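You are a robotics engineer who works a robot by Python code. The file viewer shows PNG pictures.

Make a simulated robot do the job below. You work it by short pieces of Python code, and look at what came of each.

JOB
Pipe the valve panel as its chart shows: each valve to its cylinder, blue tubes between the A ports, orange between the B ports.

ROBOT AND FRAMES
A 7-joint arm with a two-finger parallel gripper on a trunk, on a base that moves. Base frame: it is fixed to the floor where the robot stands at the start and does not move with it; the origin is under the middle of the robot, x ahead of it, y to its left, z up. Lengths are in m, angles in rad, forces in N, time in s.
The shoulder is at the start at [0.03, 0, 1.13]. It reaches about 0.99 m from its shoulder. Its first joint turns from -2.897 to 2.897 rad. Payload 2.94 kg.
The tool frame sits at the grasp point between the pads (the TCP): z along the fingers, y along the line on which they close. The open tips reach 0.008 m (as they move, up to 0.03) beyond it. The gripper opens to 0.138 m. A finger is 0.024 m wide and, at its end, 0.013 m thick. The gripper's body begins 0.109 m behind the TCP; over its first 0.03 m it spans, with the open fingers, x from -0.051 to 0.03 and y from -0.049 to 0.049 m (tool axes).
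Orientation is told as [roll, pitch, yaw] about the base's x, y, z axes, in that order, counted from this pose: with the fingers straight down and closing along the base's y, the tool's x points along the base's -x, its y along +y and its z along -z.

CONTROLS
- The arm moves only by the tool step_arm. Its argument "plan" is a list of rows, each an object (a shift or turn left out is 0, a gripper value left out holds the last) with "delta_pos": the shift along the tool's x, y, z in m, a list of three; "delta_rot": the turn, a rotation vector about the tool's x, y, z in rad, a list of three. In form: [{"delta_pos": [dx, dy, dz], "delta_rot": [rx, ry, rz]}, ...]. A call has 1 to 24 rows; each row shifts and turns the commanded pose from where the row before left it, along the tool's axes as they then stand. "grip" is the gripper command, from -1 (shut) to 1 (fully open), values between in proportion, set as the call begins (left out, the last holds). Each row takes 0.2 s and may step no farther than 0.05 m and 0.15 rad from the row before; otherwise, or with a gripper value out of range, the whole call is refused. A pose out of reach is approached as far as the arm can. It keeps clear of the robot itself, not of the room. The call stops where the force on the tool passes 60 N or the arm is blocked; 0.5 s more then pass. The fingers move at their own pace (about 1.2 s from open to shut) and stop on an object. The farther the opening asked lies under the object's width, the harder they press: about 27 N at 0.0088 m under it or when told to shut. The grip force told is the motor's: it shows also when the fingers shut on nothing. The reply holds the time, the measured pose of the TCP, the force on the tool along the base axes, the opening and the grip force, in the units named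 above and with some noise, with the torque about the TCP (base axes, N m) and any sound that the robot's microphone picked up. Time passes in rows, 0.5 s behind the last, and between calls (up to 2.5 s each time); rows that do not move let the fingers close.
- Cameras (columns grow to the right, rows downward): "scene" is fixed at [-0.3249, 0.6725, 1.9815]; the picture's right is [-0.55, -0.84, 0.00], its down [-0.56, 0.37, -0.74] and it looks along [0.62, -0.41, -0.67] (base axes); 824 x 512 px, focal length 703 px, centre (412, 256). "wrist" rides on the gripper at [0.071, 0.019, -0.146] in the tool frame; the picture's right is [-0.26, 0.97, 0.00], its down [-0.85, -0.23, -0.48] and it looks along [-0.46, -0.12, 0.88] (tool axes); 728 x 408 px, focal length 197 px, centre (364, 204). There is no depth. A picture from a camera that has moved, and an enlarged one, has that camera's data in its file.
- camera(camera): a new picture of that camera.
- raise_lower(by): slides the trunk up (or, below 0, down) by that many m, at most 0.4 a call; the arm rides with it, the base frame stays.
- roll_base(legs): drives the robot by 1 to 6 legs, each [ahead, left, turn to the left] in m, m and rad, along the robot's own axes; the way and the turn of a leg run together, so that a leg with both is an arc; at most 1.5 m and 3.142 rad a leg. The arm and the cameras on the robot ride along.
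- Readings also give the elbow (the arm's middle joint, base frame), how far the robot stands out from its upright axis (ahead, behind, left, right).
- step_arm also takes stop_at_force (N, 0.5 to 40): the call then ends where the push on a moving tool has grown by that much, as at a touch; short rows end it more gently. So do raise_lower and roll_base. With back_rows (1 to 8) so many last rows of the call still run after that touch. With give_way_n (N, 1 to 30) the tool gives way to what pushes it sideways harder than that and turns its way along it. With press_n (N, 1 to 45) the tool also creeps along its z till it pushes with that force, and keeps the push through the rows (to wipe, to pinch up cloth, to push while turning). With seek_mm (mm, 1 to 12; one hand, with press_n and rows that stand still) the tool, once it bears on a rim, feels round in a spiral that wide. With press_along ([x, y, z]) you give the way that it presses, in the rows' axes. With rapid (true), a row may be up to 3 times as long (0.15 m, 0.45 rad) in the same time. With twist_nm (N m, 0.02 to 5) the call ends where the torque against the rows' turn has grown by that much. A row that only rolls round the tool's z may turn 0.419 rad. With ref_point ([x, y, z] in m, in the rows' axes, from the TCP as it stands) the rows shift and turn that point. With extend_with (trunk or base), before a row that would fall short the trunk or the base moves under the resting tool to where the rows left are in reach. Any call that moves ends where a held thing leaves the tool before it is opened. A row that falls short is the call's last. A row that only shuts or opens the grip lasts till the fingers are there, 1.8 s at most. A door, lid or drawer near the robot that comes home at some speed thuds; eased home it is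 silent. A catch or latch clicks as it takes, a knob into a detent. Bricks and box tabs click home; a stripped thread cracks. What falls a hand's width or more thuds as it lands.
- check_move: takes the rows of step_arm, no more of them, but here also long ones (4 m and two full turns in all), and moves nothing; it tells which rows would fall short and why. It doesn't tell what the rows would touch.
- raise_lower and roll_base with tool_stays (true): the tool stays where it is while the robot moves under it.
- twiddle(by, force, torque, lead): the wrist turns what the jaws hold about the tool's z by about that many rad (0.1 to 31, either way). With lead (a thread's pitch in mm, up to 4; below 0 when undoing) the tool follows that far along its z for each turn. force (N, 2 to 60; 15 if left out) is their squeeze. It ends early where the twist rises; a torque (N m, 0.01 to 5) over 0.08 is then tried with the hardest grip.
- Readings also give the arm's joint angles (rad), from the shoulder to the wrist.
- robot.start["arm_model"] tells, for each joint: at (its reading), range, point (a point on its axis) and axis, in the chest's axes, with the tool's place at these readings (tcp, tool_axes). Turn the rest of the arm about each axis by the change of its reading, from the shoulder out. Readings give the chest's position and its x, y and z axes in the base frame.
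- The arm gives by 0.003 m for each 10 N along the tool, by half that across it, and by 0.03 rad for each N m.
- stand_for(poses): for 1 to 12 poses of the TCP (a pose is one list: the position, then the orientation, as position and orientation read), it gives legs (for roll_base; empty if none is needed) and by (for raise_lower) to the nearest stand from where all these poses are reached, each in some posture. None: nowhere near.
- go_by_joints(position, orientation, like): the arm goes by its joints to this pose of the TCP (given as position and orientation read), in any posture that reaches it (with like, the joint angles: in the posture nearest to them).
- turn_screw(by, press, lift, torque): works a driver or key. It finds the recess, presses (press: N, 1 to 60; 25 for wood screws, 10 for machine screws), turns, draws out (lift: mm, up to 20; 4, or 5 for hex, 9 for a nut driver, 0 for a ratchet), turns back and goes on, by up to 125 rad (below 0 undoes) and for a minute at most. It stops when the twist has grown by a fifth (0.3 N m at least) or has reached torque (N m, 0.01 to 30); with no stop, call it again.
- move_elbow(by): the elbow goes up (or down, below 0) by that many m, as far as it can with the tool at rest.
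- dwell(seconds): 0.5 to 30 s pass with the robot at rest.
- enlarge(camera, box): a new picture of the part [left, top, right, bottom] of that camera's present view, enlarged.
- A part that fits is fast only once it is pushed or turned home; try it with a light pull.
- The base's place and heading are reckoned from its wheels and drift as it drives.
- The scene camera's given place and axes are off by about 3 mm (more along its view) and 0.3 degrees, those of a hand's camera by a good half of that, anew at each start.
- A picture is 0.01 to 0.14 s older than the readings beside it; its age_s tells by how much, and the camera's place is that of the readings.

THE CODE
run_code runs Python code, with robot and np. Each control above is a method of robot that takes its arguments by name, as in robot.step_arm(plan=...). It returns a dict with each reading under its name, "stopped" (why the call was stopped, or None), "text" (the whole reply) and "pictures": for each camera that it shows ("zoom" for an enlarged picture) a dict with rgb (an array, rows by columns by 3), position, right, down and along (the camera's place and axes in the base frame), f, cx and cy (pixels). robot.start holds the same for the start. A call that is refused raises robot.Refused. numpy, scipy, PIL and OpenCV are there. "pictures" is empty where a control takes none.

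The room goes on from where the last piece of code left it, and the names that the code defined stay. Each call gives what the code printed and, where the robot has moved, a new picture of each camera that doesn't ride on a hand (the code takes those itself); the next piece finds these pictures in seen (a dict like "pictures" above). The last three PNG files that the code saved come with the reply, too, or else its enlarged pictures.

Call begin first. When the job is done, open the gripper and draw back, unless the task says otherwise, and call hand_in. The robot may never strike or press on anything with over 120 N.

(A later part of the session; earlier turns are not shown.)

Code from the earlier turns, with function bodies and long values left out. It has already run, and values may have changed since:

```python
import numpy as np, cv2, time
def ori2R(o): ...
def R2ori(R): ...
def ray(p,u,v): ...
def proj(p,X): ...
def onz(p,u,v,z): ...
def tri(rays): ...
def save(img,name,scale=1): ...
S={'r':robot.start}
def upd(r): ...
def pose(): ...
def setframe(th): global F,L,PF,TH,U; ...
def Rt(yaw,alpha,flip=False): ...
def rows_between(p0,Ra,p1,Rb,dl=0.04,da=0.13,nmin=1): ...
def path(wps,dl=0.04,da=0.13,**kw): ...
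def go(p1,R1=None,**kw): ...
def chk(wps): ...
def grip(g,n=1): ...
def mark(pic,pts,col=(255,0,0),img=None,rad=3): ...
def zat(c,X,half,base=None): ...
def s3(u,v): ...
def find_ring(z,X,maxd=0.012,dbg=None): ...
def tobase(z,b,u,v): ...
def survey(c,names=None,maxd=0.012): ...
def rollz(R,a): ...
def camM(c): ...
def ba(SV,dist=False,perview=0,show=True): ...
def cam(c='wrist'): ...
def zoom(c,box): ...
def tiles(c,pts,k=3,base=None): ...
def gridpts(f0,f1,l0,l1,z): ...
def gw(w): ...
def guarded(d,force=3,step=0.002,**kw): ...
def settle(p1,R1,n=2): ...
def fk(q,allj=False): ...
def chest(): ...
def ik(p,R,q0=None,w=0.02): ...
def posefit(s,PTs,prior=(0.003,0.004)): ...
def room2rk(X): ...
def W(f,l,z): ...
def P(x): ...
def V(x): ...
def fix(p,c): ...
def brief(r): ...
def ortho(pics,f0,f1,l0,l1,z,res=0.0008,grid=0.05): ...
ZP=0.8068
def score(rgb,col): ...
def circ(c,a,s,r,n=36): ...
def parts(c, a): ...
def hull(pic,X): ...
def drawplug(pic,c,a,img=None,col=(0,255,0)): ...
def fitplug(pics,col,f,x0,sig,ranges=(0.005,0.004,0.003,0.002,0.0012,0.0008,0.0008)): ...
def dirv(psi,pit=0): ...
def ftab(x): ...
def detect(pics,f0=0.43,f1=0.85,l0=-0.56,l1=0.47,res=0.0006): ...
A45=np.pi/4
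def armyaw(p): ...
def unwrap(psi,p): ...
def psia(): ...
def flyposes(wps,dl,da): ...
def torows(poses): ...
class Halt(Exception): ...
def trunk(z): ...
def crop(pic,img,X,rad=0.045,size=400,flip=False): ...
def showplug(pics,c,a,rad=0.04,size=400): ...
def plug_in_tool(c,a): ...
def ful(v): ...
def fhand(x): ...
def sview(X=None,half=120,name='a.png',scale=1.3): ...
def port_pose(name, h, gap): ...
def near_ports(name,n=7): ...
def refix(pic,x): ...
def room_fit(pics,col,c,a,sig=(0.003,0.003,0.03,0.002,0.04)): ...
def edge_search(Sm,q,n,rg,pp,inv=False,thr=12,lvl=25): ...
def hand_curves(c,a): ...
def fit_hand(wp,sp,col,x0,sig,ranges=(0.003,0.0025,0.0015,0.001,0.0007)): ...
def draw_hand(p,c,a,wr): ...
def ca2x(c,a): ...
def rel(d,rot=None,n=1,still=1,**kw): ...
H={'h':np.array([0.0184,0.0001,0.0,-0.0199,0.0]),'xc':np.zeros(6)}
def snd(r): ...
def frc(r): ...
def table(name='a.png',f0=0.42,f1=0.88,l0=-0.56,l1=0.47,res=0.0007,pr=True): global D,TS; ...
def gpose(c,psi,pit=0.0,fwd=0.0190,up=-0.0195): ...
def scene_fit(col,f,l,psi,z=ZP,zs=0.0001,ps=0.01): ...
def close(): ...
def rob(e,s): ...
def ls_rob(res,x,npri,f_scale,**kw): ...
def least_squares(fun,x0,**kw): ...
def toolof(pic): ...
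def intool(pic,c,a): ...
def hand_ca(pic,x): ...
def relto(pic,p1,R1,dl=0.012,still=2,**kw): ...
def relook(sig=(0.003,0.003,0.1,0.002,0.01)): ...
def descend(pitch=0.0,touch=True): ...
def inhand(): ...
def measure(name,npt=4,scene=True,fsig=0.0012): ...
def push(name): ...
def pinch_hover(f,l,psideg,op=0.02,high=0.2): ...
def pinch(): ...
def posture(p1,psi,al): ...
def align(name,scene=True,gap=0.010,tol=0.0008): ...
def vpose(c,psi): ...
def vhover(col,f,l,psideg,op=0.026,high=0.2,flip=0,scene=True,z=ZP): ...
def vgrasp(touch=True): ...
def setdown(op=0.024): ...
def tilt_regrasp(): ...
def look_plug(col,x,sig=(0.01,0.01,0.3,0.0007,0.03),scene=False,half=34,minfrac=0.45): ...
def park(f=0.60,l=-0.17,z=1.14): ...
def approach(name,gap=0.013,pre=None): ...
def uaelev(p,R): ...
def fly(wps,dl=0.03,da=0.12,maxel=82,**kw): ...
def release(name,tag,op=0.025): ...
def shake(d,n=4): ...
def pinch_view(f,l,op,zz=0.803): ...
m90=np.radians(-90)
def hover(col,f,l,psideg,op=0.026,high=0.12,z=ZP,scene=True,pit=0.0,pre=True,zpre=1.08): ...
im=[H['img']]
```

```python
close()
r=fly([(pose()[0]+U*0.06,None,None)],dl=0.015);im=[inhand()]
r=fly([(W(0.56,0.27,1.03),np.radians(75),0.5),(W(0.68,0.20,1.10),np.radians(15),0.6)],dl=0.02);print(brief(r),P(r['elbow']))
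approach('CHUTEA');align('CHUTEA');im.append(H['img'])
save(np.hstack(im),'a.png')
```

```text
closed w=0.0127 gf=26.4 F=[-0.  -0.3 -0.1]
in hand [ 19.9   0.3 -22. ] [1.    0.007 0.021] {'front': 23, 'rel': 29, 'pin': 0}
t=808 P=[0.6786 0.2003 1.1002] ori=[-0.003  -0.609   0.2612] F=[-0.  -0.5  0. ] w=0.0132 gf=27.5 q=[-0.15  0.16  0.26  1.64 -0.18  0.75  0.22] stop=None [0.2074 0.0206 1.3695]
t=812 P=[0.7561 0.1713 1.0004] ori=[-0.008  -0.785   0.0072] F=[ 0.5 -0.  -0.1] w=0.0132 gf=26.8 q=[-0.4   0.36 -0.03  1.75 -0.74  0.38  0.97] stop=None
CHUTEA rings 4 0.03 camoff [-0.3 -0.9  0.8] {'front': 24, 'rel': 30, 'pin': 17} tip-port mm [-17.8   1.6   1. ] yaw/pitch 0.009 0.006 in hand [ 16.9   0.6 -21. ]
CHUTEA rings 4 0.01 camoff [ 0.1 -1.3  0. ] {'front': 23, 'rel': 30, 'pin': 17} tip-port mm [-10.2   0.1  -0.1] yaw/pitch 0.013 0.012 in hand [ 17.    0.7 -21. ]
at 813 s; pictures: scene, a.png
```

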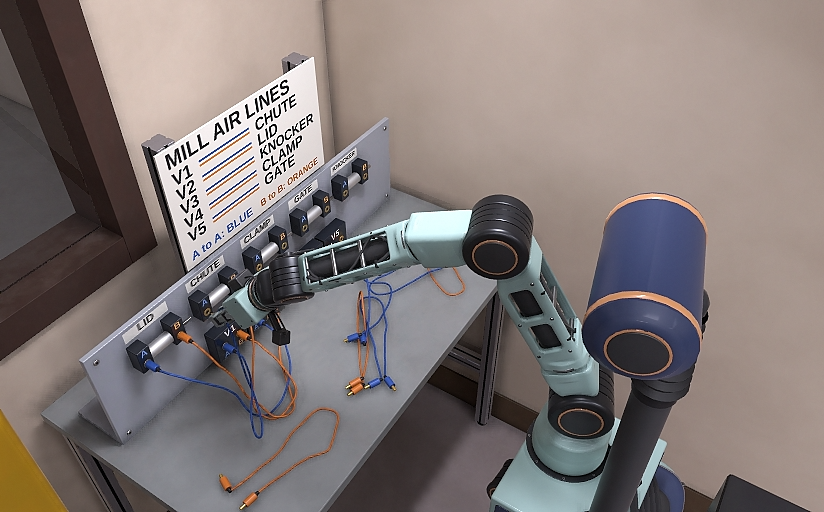

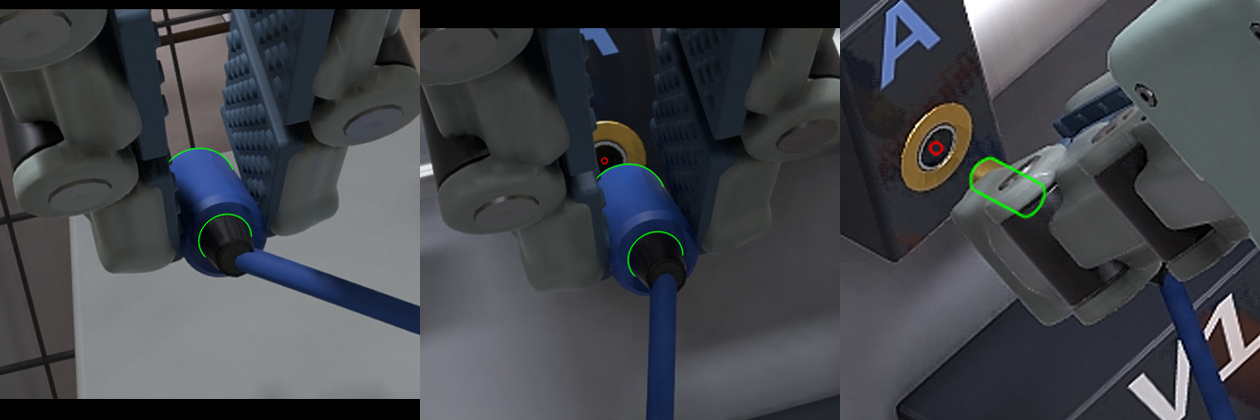

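```python
push('CHUTEA');release('CHUTEA','B1')
r=fly([(W(0.68,-0.10,1.05),0,0.0),(W(0.69,-0.10,0.99),0,-0.15)],grip=1);r=upd(robot.dwell(seconds=0.6))
b=cam();TW=tiles('wrist',gridpts(0.52,0.76,-0.24,0.06,0.81),k=4,base=b);print(len(TW))
save(ortho(TW,0.50,0.78,-0.28,0.10,0.81,0.0003),'b.png')
r=park();z=zoom('scene',[330,255,420,360]);save(z['rgb'],'c.png',1.5)
```

```text
772:[0, 0, 0] 773:[0, 0, 0] 776:[-1, 1, 0] 777:[-2, 3, 0] 778:[-3, 1, 1] 781:[-7, 1, 1] 780:[-8, 1, 1] 782:[-11, 0, 1] 785:[-9, 0, 1]* 786:[-11, 0, 1] 786:[-14, 1, 2] 786:[-17, 1, 2] snap True cmd depth 20
pull 786:[-4, 2, 0] 786:[-1, 2, -1] 785:[3, 3, -1] w 0.0129
released [-0.7  0.7  1.1]
6
posture t=839 P=[ 0.6004 -0.1695  1.1407] ori=[ 0.     -0.354   0.0012] F=[-0.6 -0.5 -0.4] w=0.1380 gf=0.0 q=[ 0.42  0.1   0.02  1.5   0.14  1.22 -0.44] stop=None
at 839 s; pictures: scene, b.png, c.png
```

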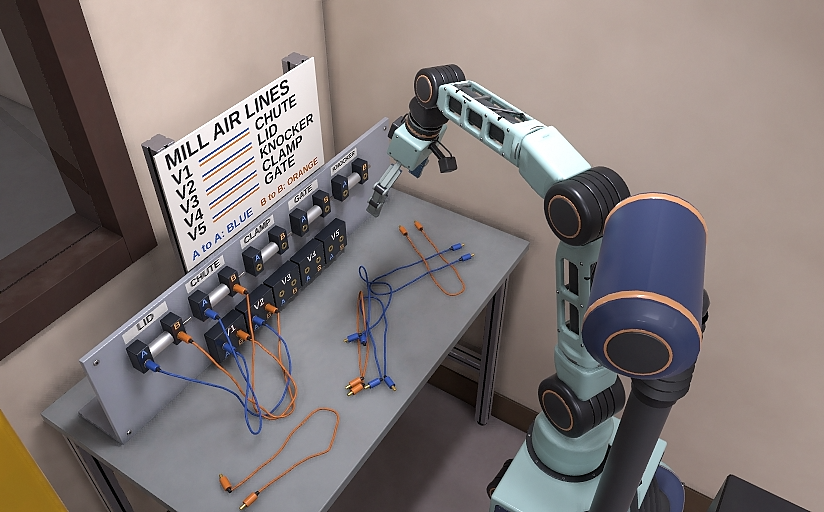

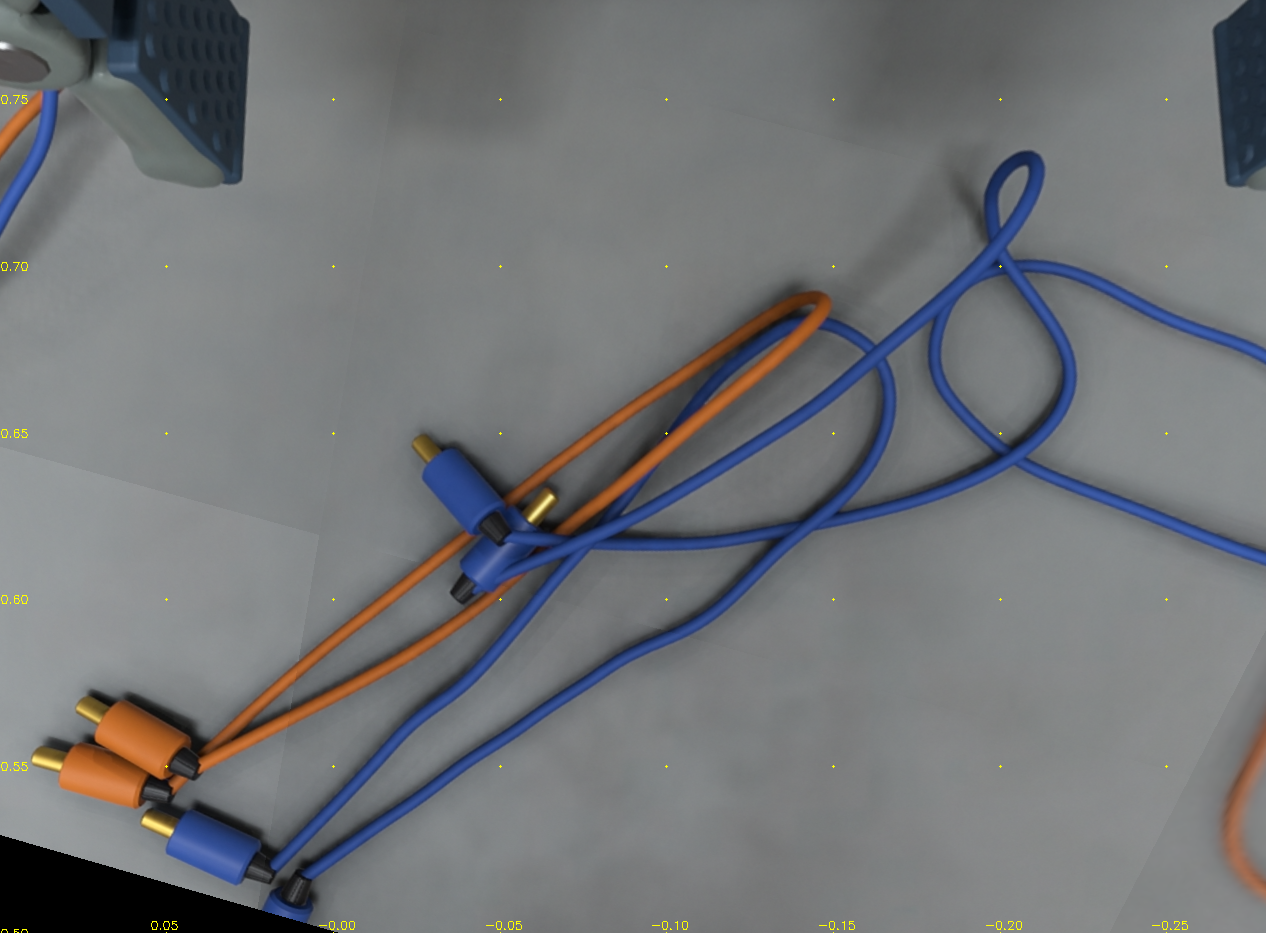

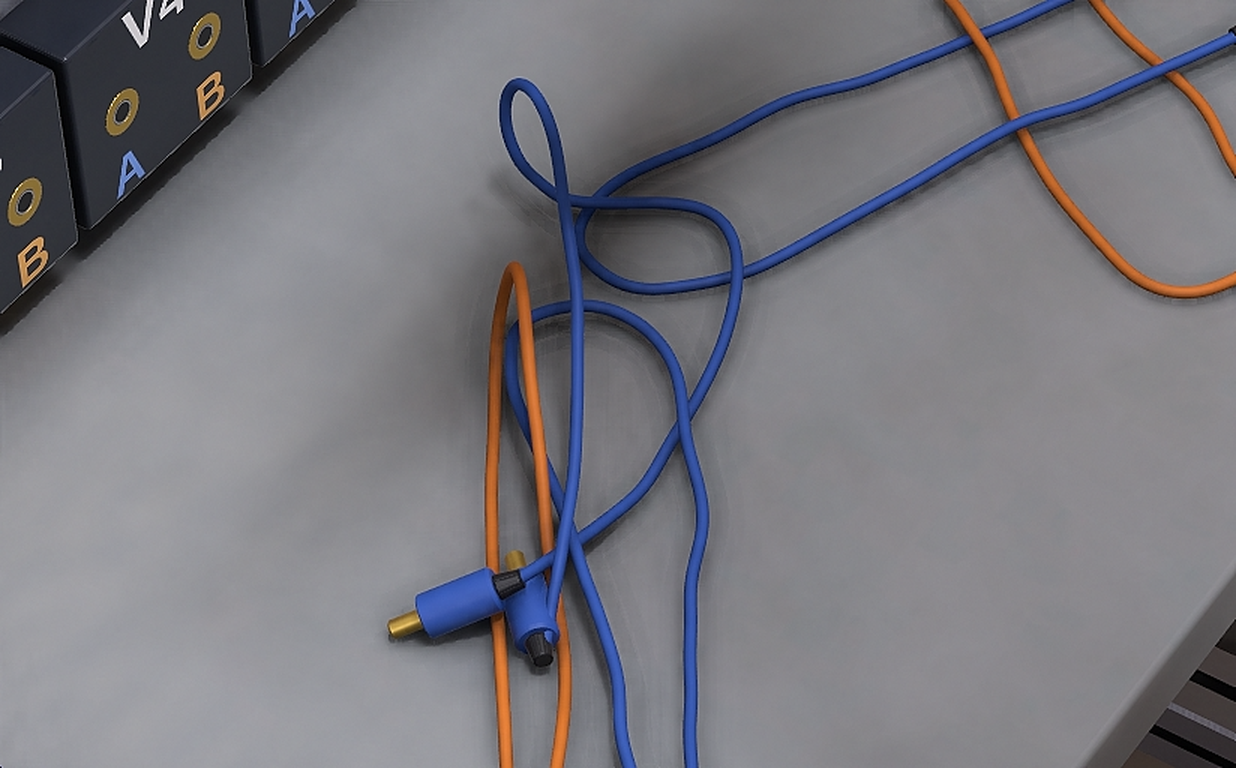

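```python
ps=np.radians(-55)
r=fly([(W(0.655,-0.135,1.03),ps,0.0),(W(0.655,-0.135,0.93),ps,0.0)],grip=gw(0.03));r=upd(robot.dwell(seconds=0.5));print(brief(r))
b=cam();zw=zat('wrist',W(0.655,-0.135,0.83),60,b);zs=zat('scene',W(0.655,-0.135,0.83),43)
ims=[]
for zz in(0.825,0.84,0.855):
    ims.append(np.vstack([ortho([p],0.60,0.72,-0.20,-0.07,zz,0.0003,0.02) for p in(zw,zs)]))
save(np.hstack(ims),'a.png')
```

```text
t=842 P=[ 0.6529 -0.135   0.9302] ori=[-0.007   0.004  -0.9618] F=[ 0.5  0.3 -0.3] w=0.0300 gf=0.1 q=[ 0.2   0.55 -0.06  1.42  0.03  1.17  0.7 ] stop=None
at 842 s; pictures: scene, a.png
```

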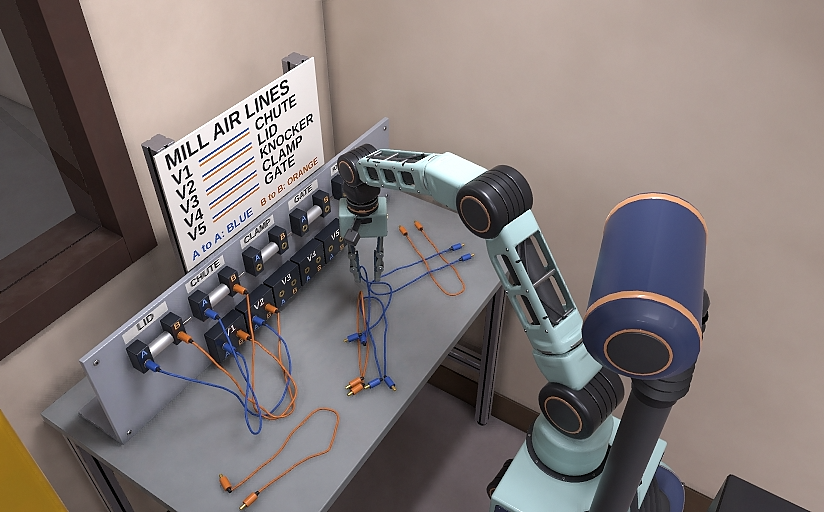

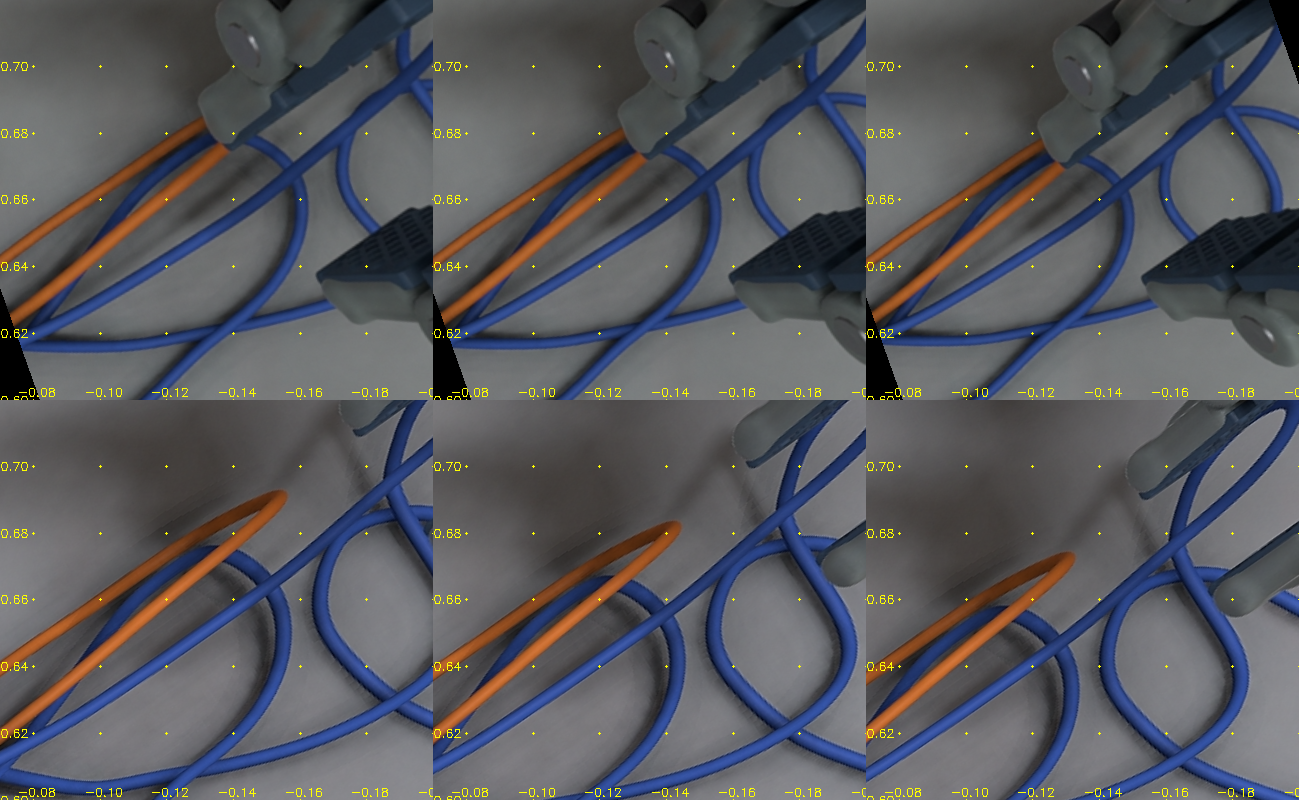

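```python
ps=np.radians(-50)
r=fly([(W(0.681,-0.172,0.93),ps,0.0)],grip=gw(0.022));r=upd(robot.dwell(seconds=0.5))
b=cam();relto(b,W(0.682,-0.172,0.853),Rt(ps,0),stop_at_force=4)
im=pinch_view(0.682,-0.172,0.022,0.84)
r=grip(-1,1);r=grip(-1,1);print(r['grip_width'])
r=fly([(W(0.66,-0.14,0.93),ps,0.0),(W(0.64,-0.11,1.0),ps,0.05)],dl=0.007);print(brief(r))
z=sview(W(0.63,-0.10,0.87),60,'b.png',1.3);save(im,'a.png')
```

```text
0.0013
t=854 P=[ 0.6383 -0.1094  0.9966] ori=[-0.003  -0.05   -0.8738] F=[-0.6  0.5 -1.2] w=0.0013 gf=25.8 q=[ 0.14  0.42 -0.06  1.44 -0.01  1.25  0.68] stop=None
at 854 s; pictures: scene, b.png, a.png
```

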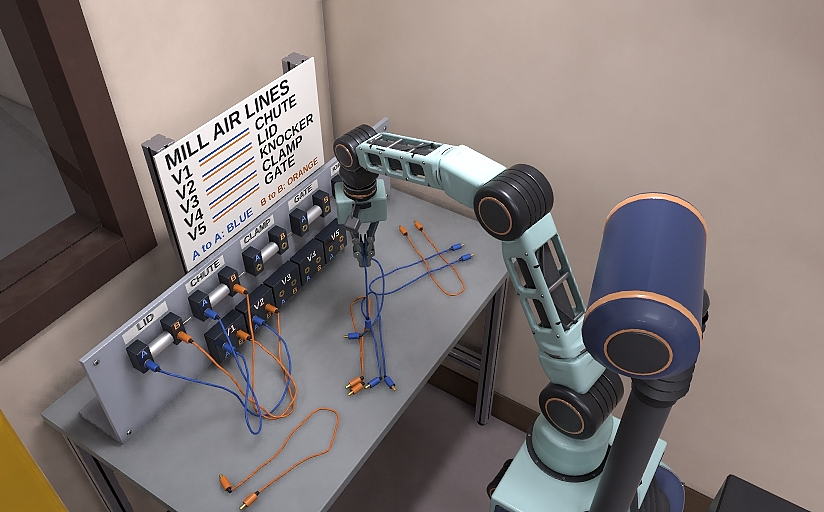

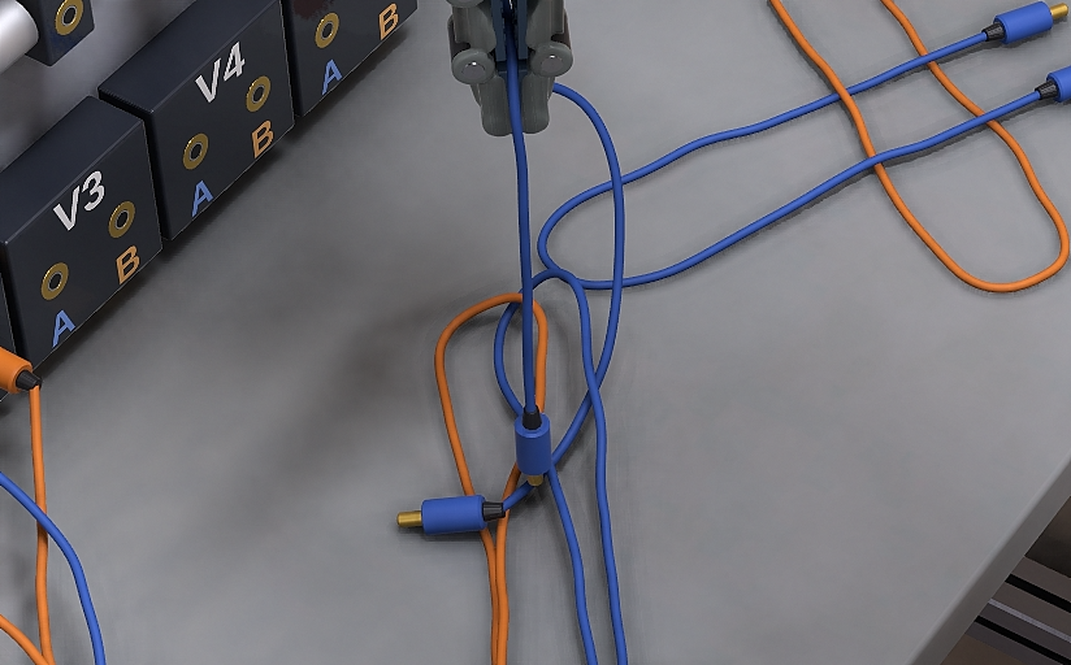

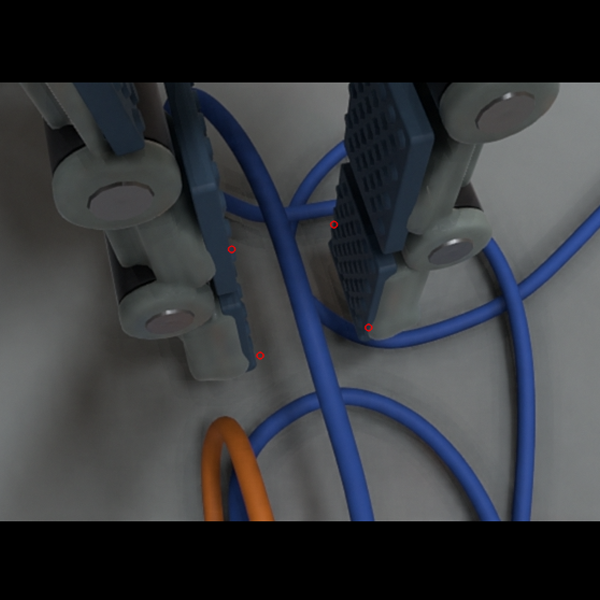

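```python
r=fly([(W(0.68,-0.15,1.08),ps,0.15),(W(0.69,-0.16,1.14),ps,0.25)],dl=0.007)
z=sview(W(0.63,-0.12,0.87),60,'a.png',1.1)
trunk(1.10);r=upd(robot.dwell(seconds=1));print(brief(r))
z=sview(W(0.63,-0.12,0.87),60,'b.png',1.1)
```

```text
t=864 P=[ 0.693  -0.1614  1.2223] ori=[ 0.001  -0.246  -0.8728] F=[-0.1 -0.3  0.1] w=0.0013 gf=26.5 q=[ 0.16  0.5  -0.09  0.92 -0.1   1.53  0.64] stop=None
at 863 s; pictures: scene, a.png, b.png
```

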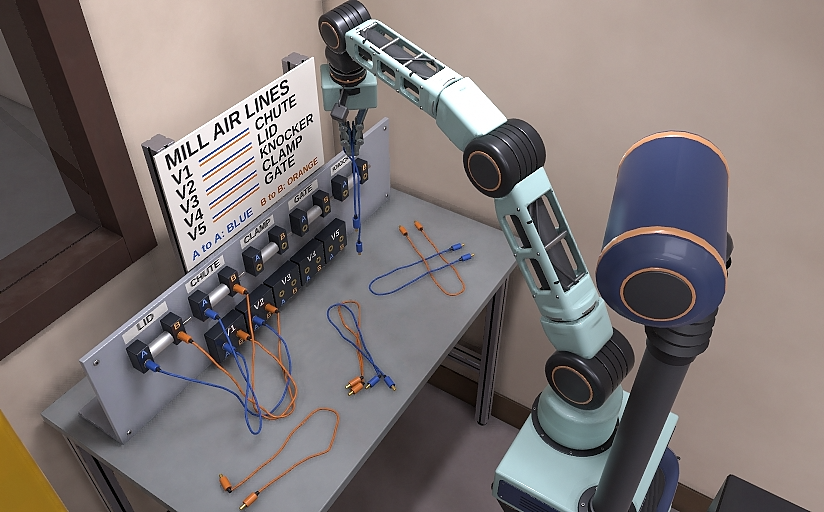

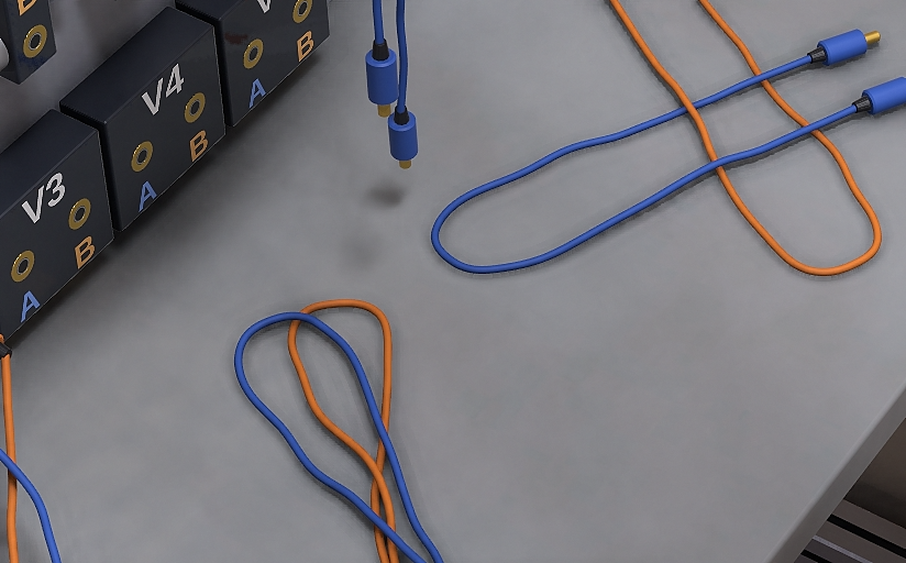

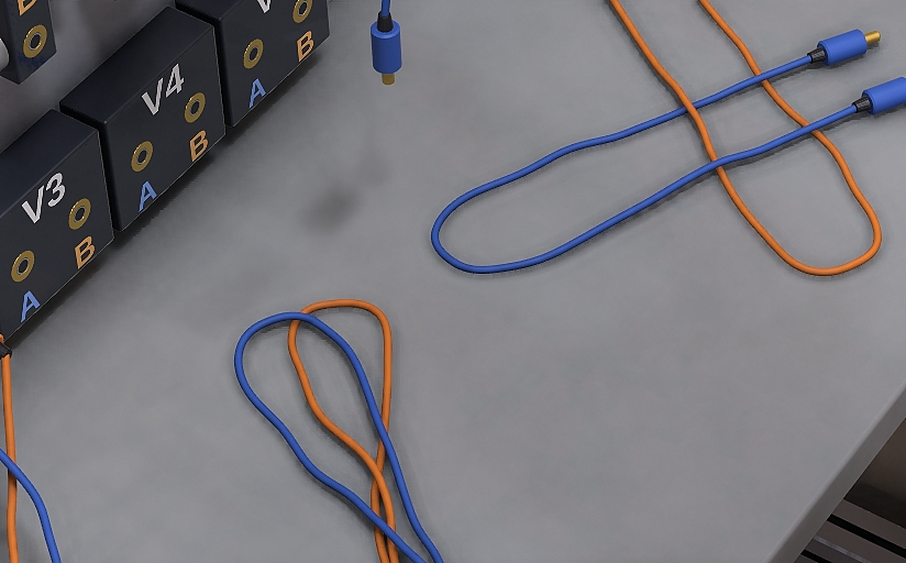

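```python
r=fly([(W(0.56,-0.08,1.18),m90,0.0)],dl=0.007,da=0.05);r=upd(robot.dwell(seconds=3))
z=sview(W(0.56,-0.12,0.88),70,'a.png',0.9)
r=fly([(W(0.56,-0.085,1.105),m90,0.0),(W(0.55,-0.16,1.06),m90,0),(W(0.53,-0.24,0.96),m90,0),(W(0.53,-0.305,0.85),m90,0)],dl=0.01);print(brief(r))
z=sview(W(0.55,-0.22,0.85),70,'b.png',1.1)
```

```text
t=881 P=[ 0.5304 -0.3052  0.8455] ori=[-0.003   0.002  -1.5688] F=[ 1.3  0.5 -0.7] w=0.0013 gf=26.4 q=[ 0.47  0.7  -0.22  1.73  0.21  0.74  0.77] stop=None
at 881 s; pictures: scene, a.png, b.png
```

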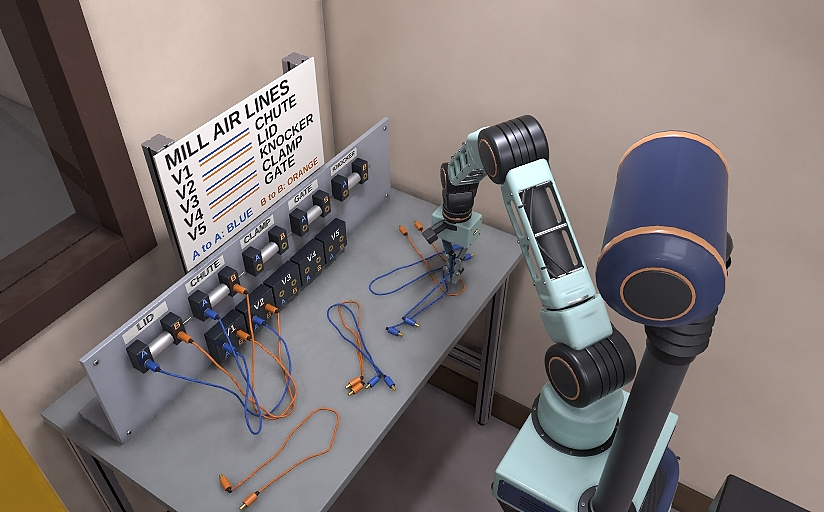

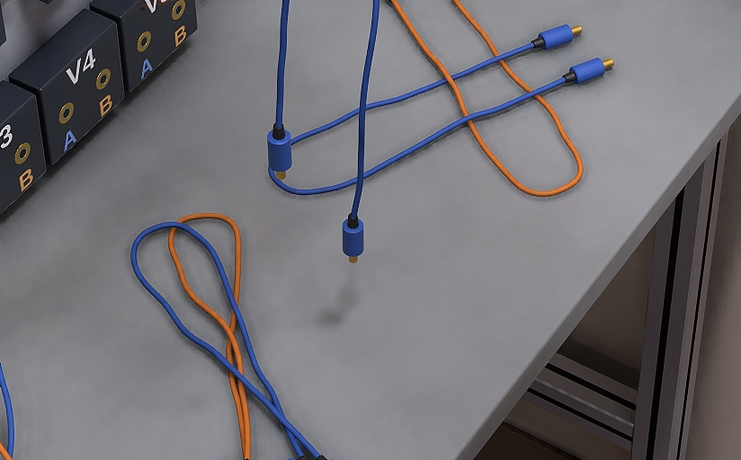

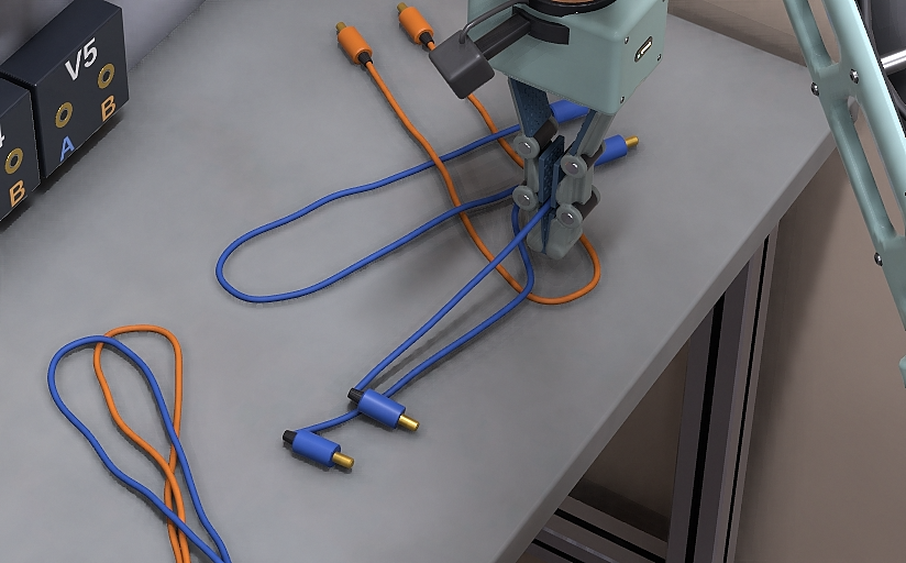

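```python
r=fly([(W(0.505,-0.355,0.85),m90,0)],dl=0.006)
z=sview(W(0.55,-0.22,0.85),70,'b.png',0.9)
r=fly([(W(0.505,-0.355,0.833),m90,0)],dl=0.005,stop_at_force=4);r=grip(gw(0.024),1)
r=fly([(W(0.505,-0.355,0.97),None,None),(W(0.60,-0.2,1.2),-0.4,0.3)]);trunk(1.0);r=park();table()
```

```text
['heard: thud']
posture t=892 P=[ 0.5993 -0.1708  1.1408] ori=[ 0.003  -0.351  -0.0008] F=[-0.3  0.5 -1. ] w=0.0243 gf=0.0 q=[ 0.42  0.11  0.01  1.44  0.15  1.27 -0.44] stop=None
b 0.590 -0.427 -121; b 0.577 -0.295 -69; b 0.552 -0.406 -123; b 0.540 -0.215 -131; b 0.527 0.028 82; b 0.501 0.013 154; o 0.844 0.081 -3; o 0.844 -0.014 -15; o 0.740 -0.408 -31; o 0.717 -0.446 -30; o 0.626 0.365 -21; o 0.564 0.365 84; o 0.553 0.056 107
at 892 s; pictures: scene, b.png, a.png
```

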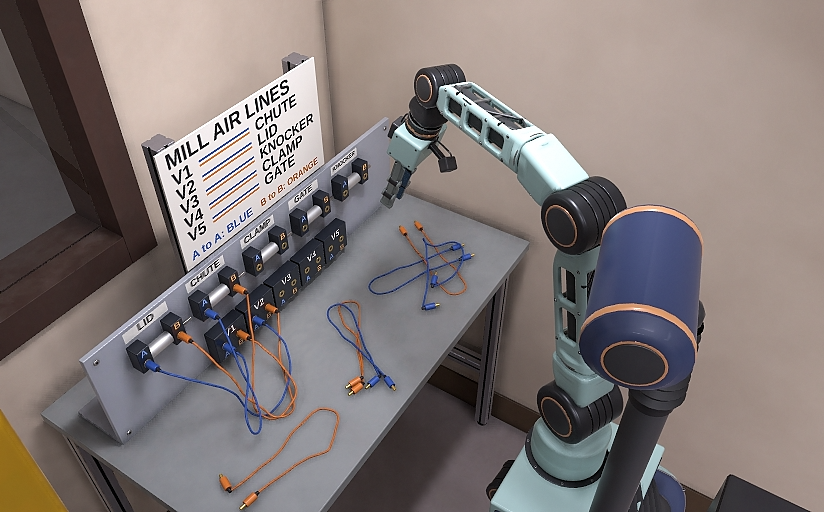

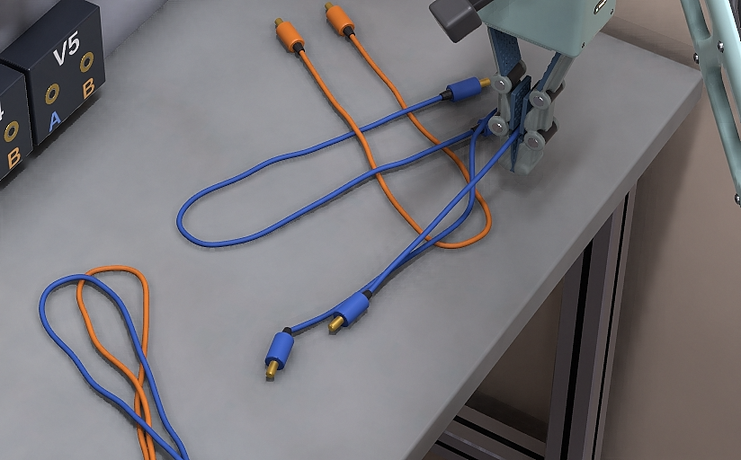

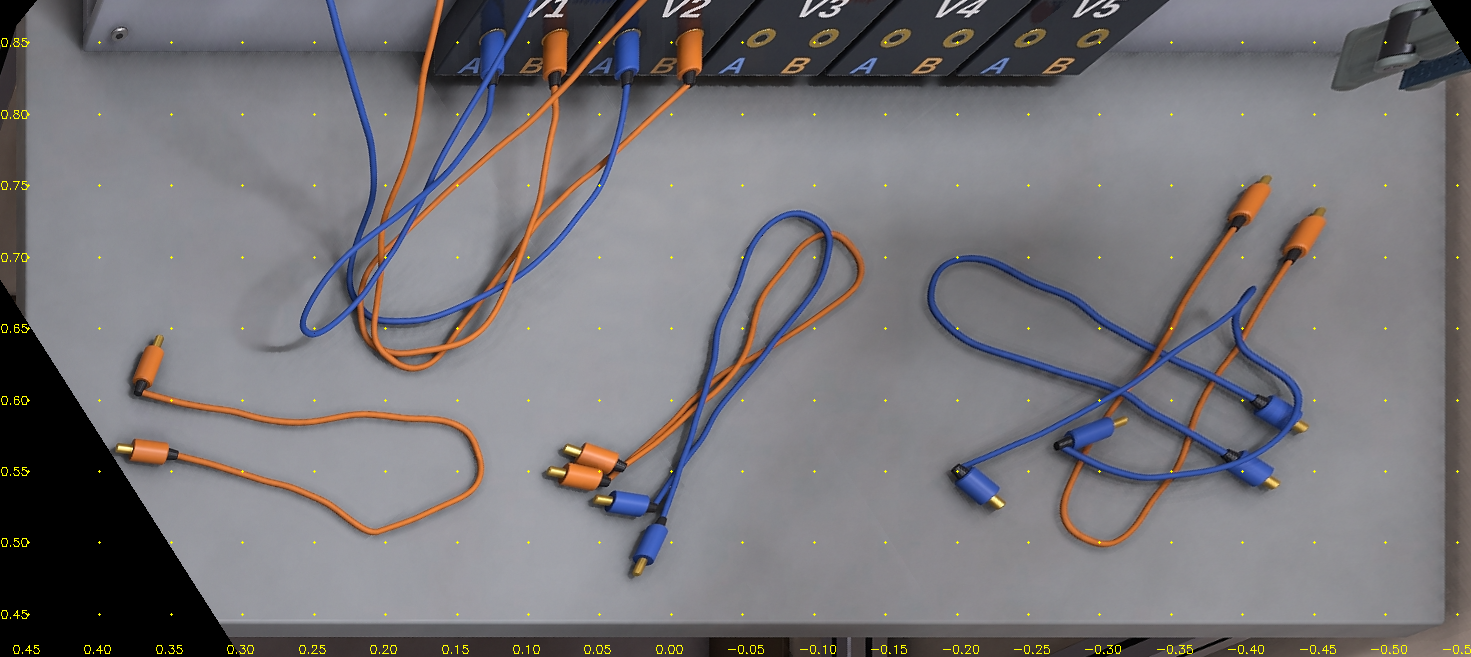

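```python
vhover('b',0.540,-0.215,-131,flip=1,op=0.024,high=0.16)
x=H['x'];c,a=ftab(x);b=H['pic'];p1,R1=vpose(c+a*0.005,x[2]+np.pi)
pts=[p1+R1@np.array([xx,yy,0.0]) -U*0.0195 for xx in(-.012,.012) for yy in(-.025,-.012,.012,.025)]
z=zat('wrist',c,45);save(crop(z,mark(z,pts),c,0.05,600,True),'a.png')
```

```text
scene plug [ 0.5403 -0.2138  0.8068] psi -129.1 pitch -0.3 err 0.12 frac 0.94
t=895 P=[ 0.5404 -0.2172  0.8768] ori=[-0.002  -0.002   0.8902] F=[ 0.   0.5 -0.4] w=0.0243 gf=0.0 q=[ 0.5   0.38  0.04  1.8  -0.02  0.96 -1.35] stop=None
plug [ 0.5414 -0.2103  0.8047] psi -130.0 pitch 0.4 err 0.10 frac 0.92
at 895 s; pictures: scene, a.png
```

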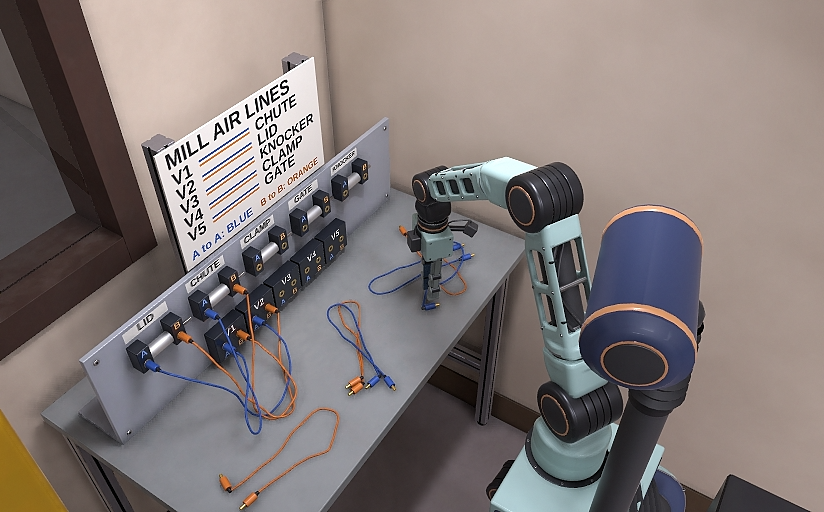

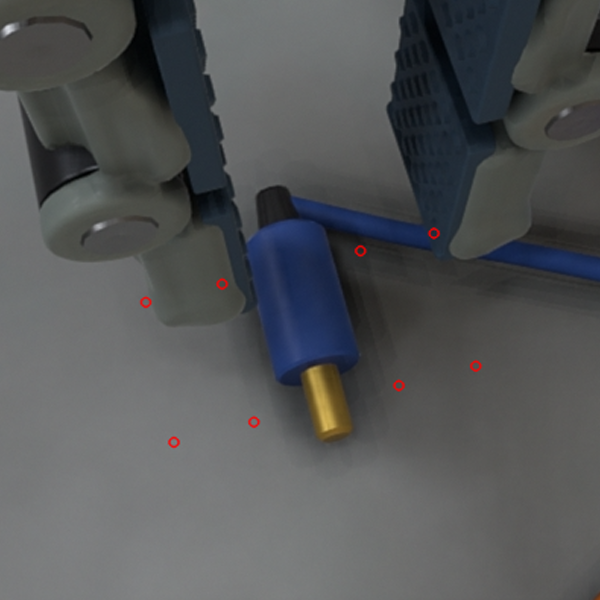

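```python
x=H['x'].copy();x[0]+=0.009*np.cos(x[2]);x[1]+=0.009*np.sin(x[2]);x[3]=0.808;H['x']=x
vgrasp()
r=fly([(pose()[0]+U*0.02,None,None),(W(0.53,-0.17,0.855),np.radians(-20),0),(W(0.53,-0.11,0.845),np.radians(-85),0)],dl=0.012,da=0.1)
setdown(0.026);r=fly([(pose()[0]+U*0.05,None,None)],dl=0.012)
b=cam();save(np.rot90(b['rgb'],2),'w.png',1.2)
r=fly([(W(0.60,-0.15,1.10),-0.5,0.3)]);r=park();table(l1=0.15)
```

```text
touch [ 0.5337 -0.2162  0.8299]
closed w=0.0134 [ 0.1 -0.2 -0.2]
set down touch [ 0.5293 -0.1083  0.8294]
posture t=917 P=[ 0.6    -0.1698  1.1399] ori=[ 0.001  -0.354   0.0042] F=[-0.3  0.  -0.3] w=0.0260 gf=0.1 q=[ 0.37  0.11 -0.04  1.44  0.16  1.27 -0.45] stop=None
b 0.590 -0.425 -118; b 0.579 -0.288 -58; b 0.552 -0.406 -123; b 0.538 -0.141 108; b 0.527 0.028 82; b 0.501 0.013 153; o 0.844 0.081 -6; o 0.844 -0.014 -13; o 0.740 -0.408 -31; o 0.717 -0.446 -29; o 0.553 0.056 106
at 917 s; pictures: scene, w.png, a.png
```

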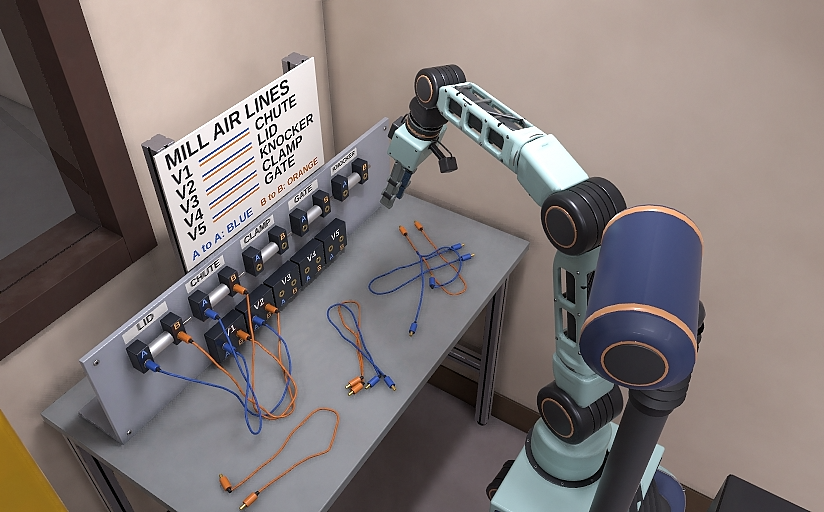

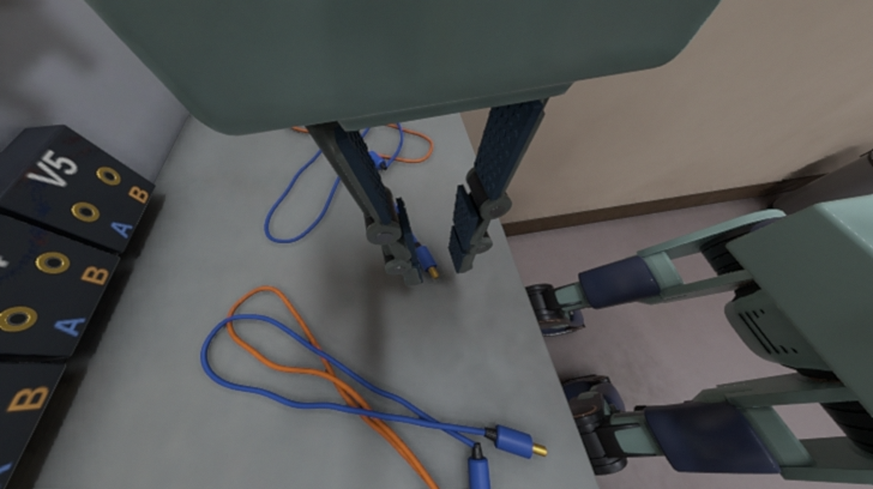

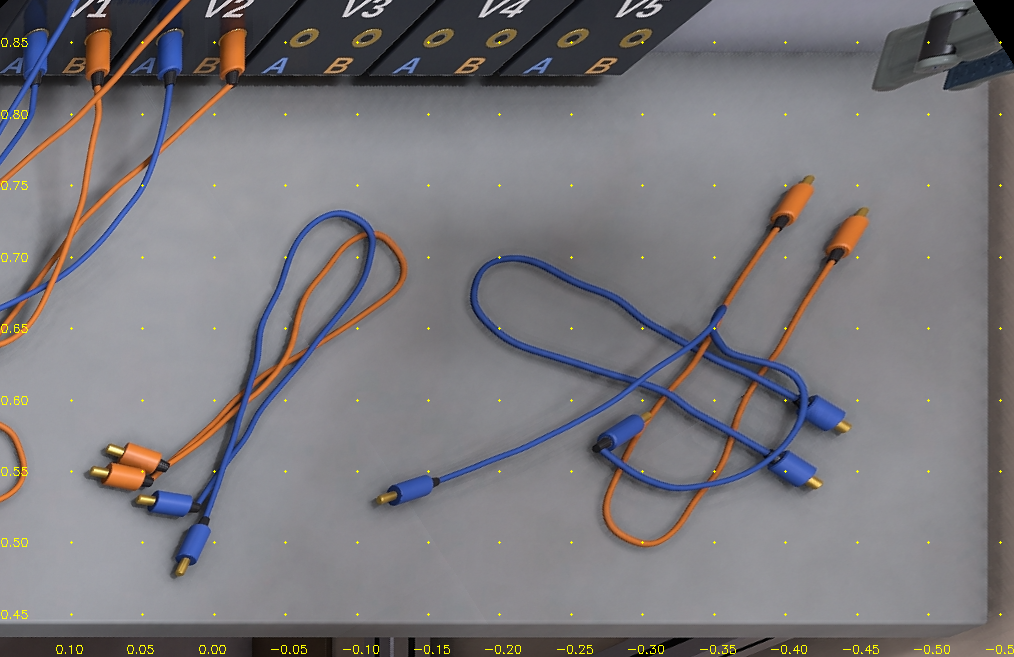

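```python
import inspect
table()
```

```text
b 0.590 -0.425 -119; b 0.579 -0.288 -58; b 0.552 -0.406 -123; b 0.538 -0.141 108; b 0.527 0.028 82; b 0.501 0.013 154; o 0.844 0.081 -2; o 0.844 -0.014 -14; o 0.740 -0.408 -31; o 0.717 -0.446 -30; o 0.626 0.365 -21; o 0.564 0.365 83; o 0.553 0.056 107
at 917 s; pictures: a.png
```

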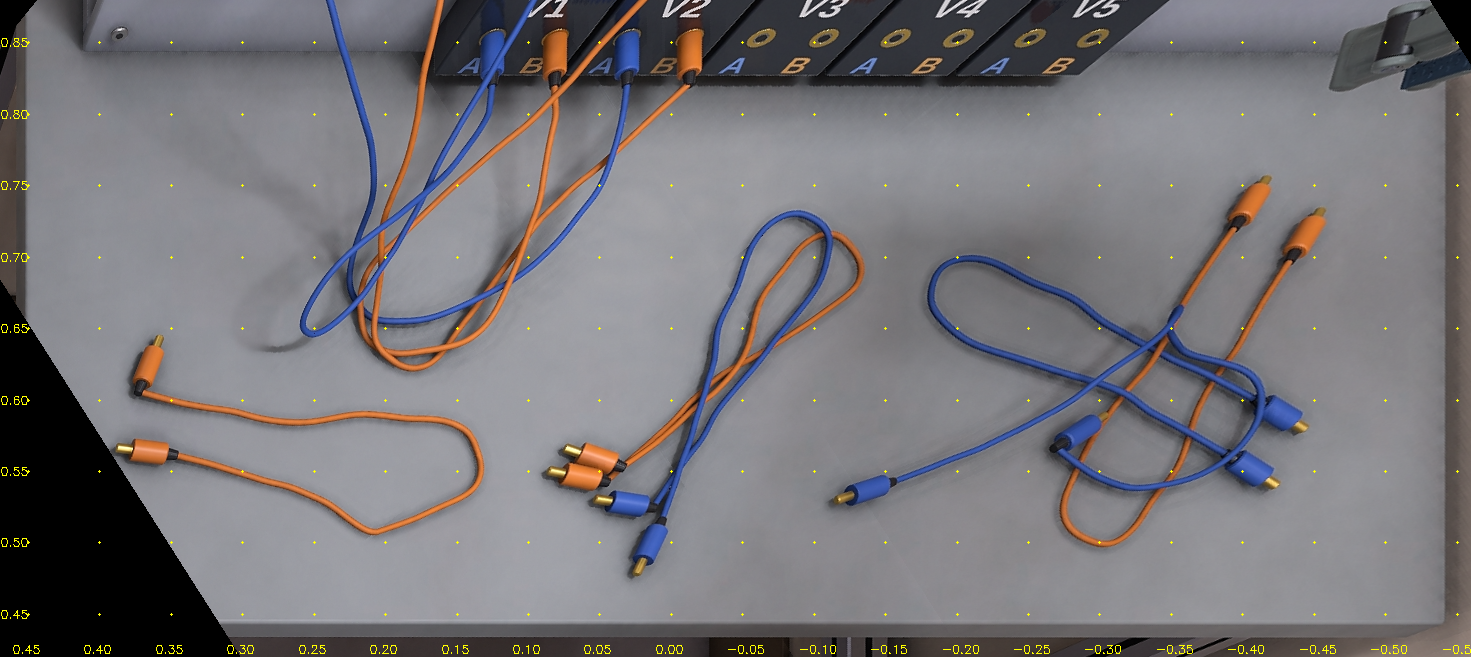

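```python
hover('b',0.538,-0.141,108)
i1=H['img']
descend()
save(np.vstack([i1[:,:840],H['img'][:,:840]]),'a.png')
```

```text
scene plug [ 0.5369 -0.137   0.8068] psi 108.3 pitch 0.7 err 0.09 frac 0.99
t=922 P=[ 0.5403 -0.1576  0.8713] ori=[ 0.008  -0.783   1.8842] F=[ 0.4 -0.6  0.4] w=0.0260 gf=0.1 q=[ 0.76  0.8   0.23  1.37  0.31  1.61 -2.52] stop=None
plug [ 0.5354 -0.1349  0.809 ] psi 107.9 pitch 0.3 err 0.02 frac 0.90
plug [ 0.5357 -0.1344  0.8099] psi 108.0 pitch 0.3 err 0.02 frac 0.83
plug [ 0.5355 -0.1353  0.8088] psi 107.9 pitch 0.4 err 0.01 frac 0.82
touch in tool [ 19.9   1.5 -20.1] [ 1.    -0.     0.006]
at 928 s; pictures: scene, a.png
```

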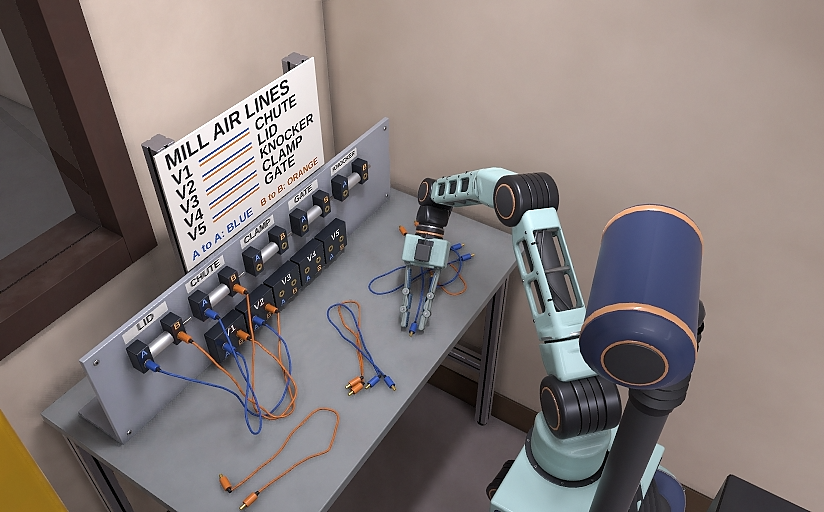

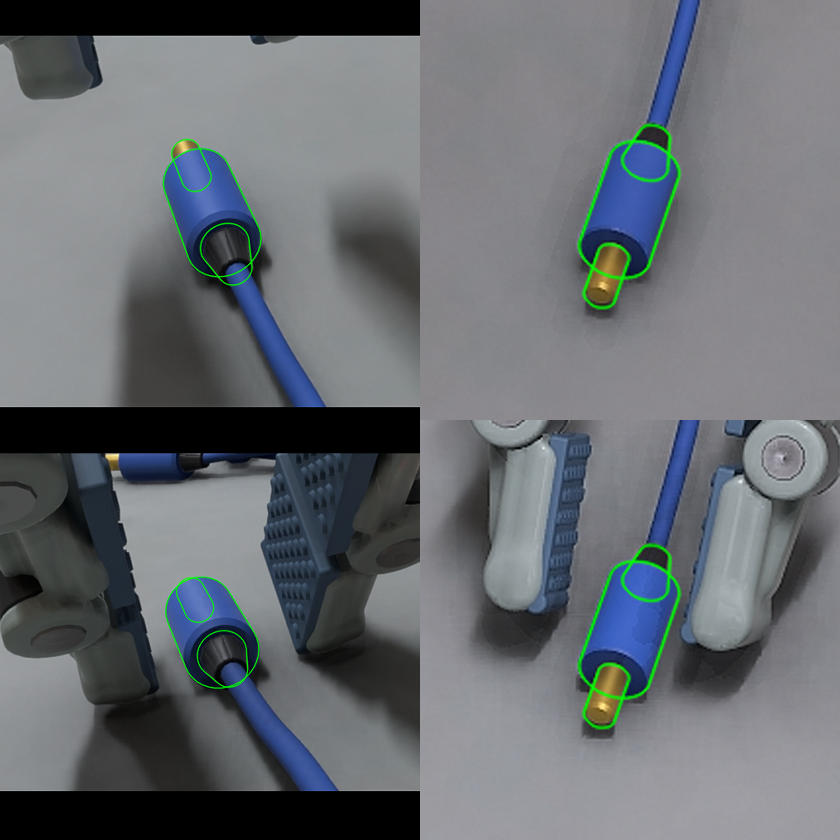

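```python
close()
r=rel(U*0.06,n=4,still=2);print(brief(r))
im=inhand()
save(im,'a.png')
z=sview(W(0.60,-0.28,0.83),80,'b.png',1.3)
```

```text
closed w=0.0132 gf=26.3 F=[-0.2 -0.2  0.1]
t=931 P=[ 0.5421 -0.1519  0.8895] ori=[ 0.005  -0.79    1.8792] F=[-0.3 -0.4 -0.4] w=0.0132 gf=27.1 q=[ 0.76  0.78  0.25  1.37  0.32  1.63 -2.49] stop=None
in hand [ 19.8   0.1 -20.8] [ 0.999  0.015 -0.049] {'front': 23, 'rel': 14, 'pin': 0}
at 931 s; pictures: scene, a.png, b.png
```

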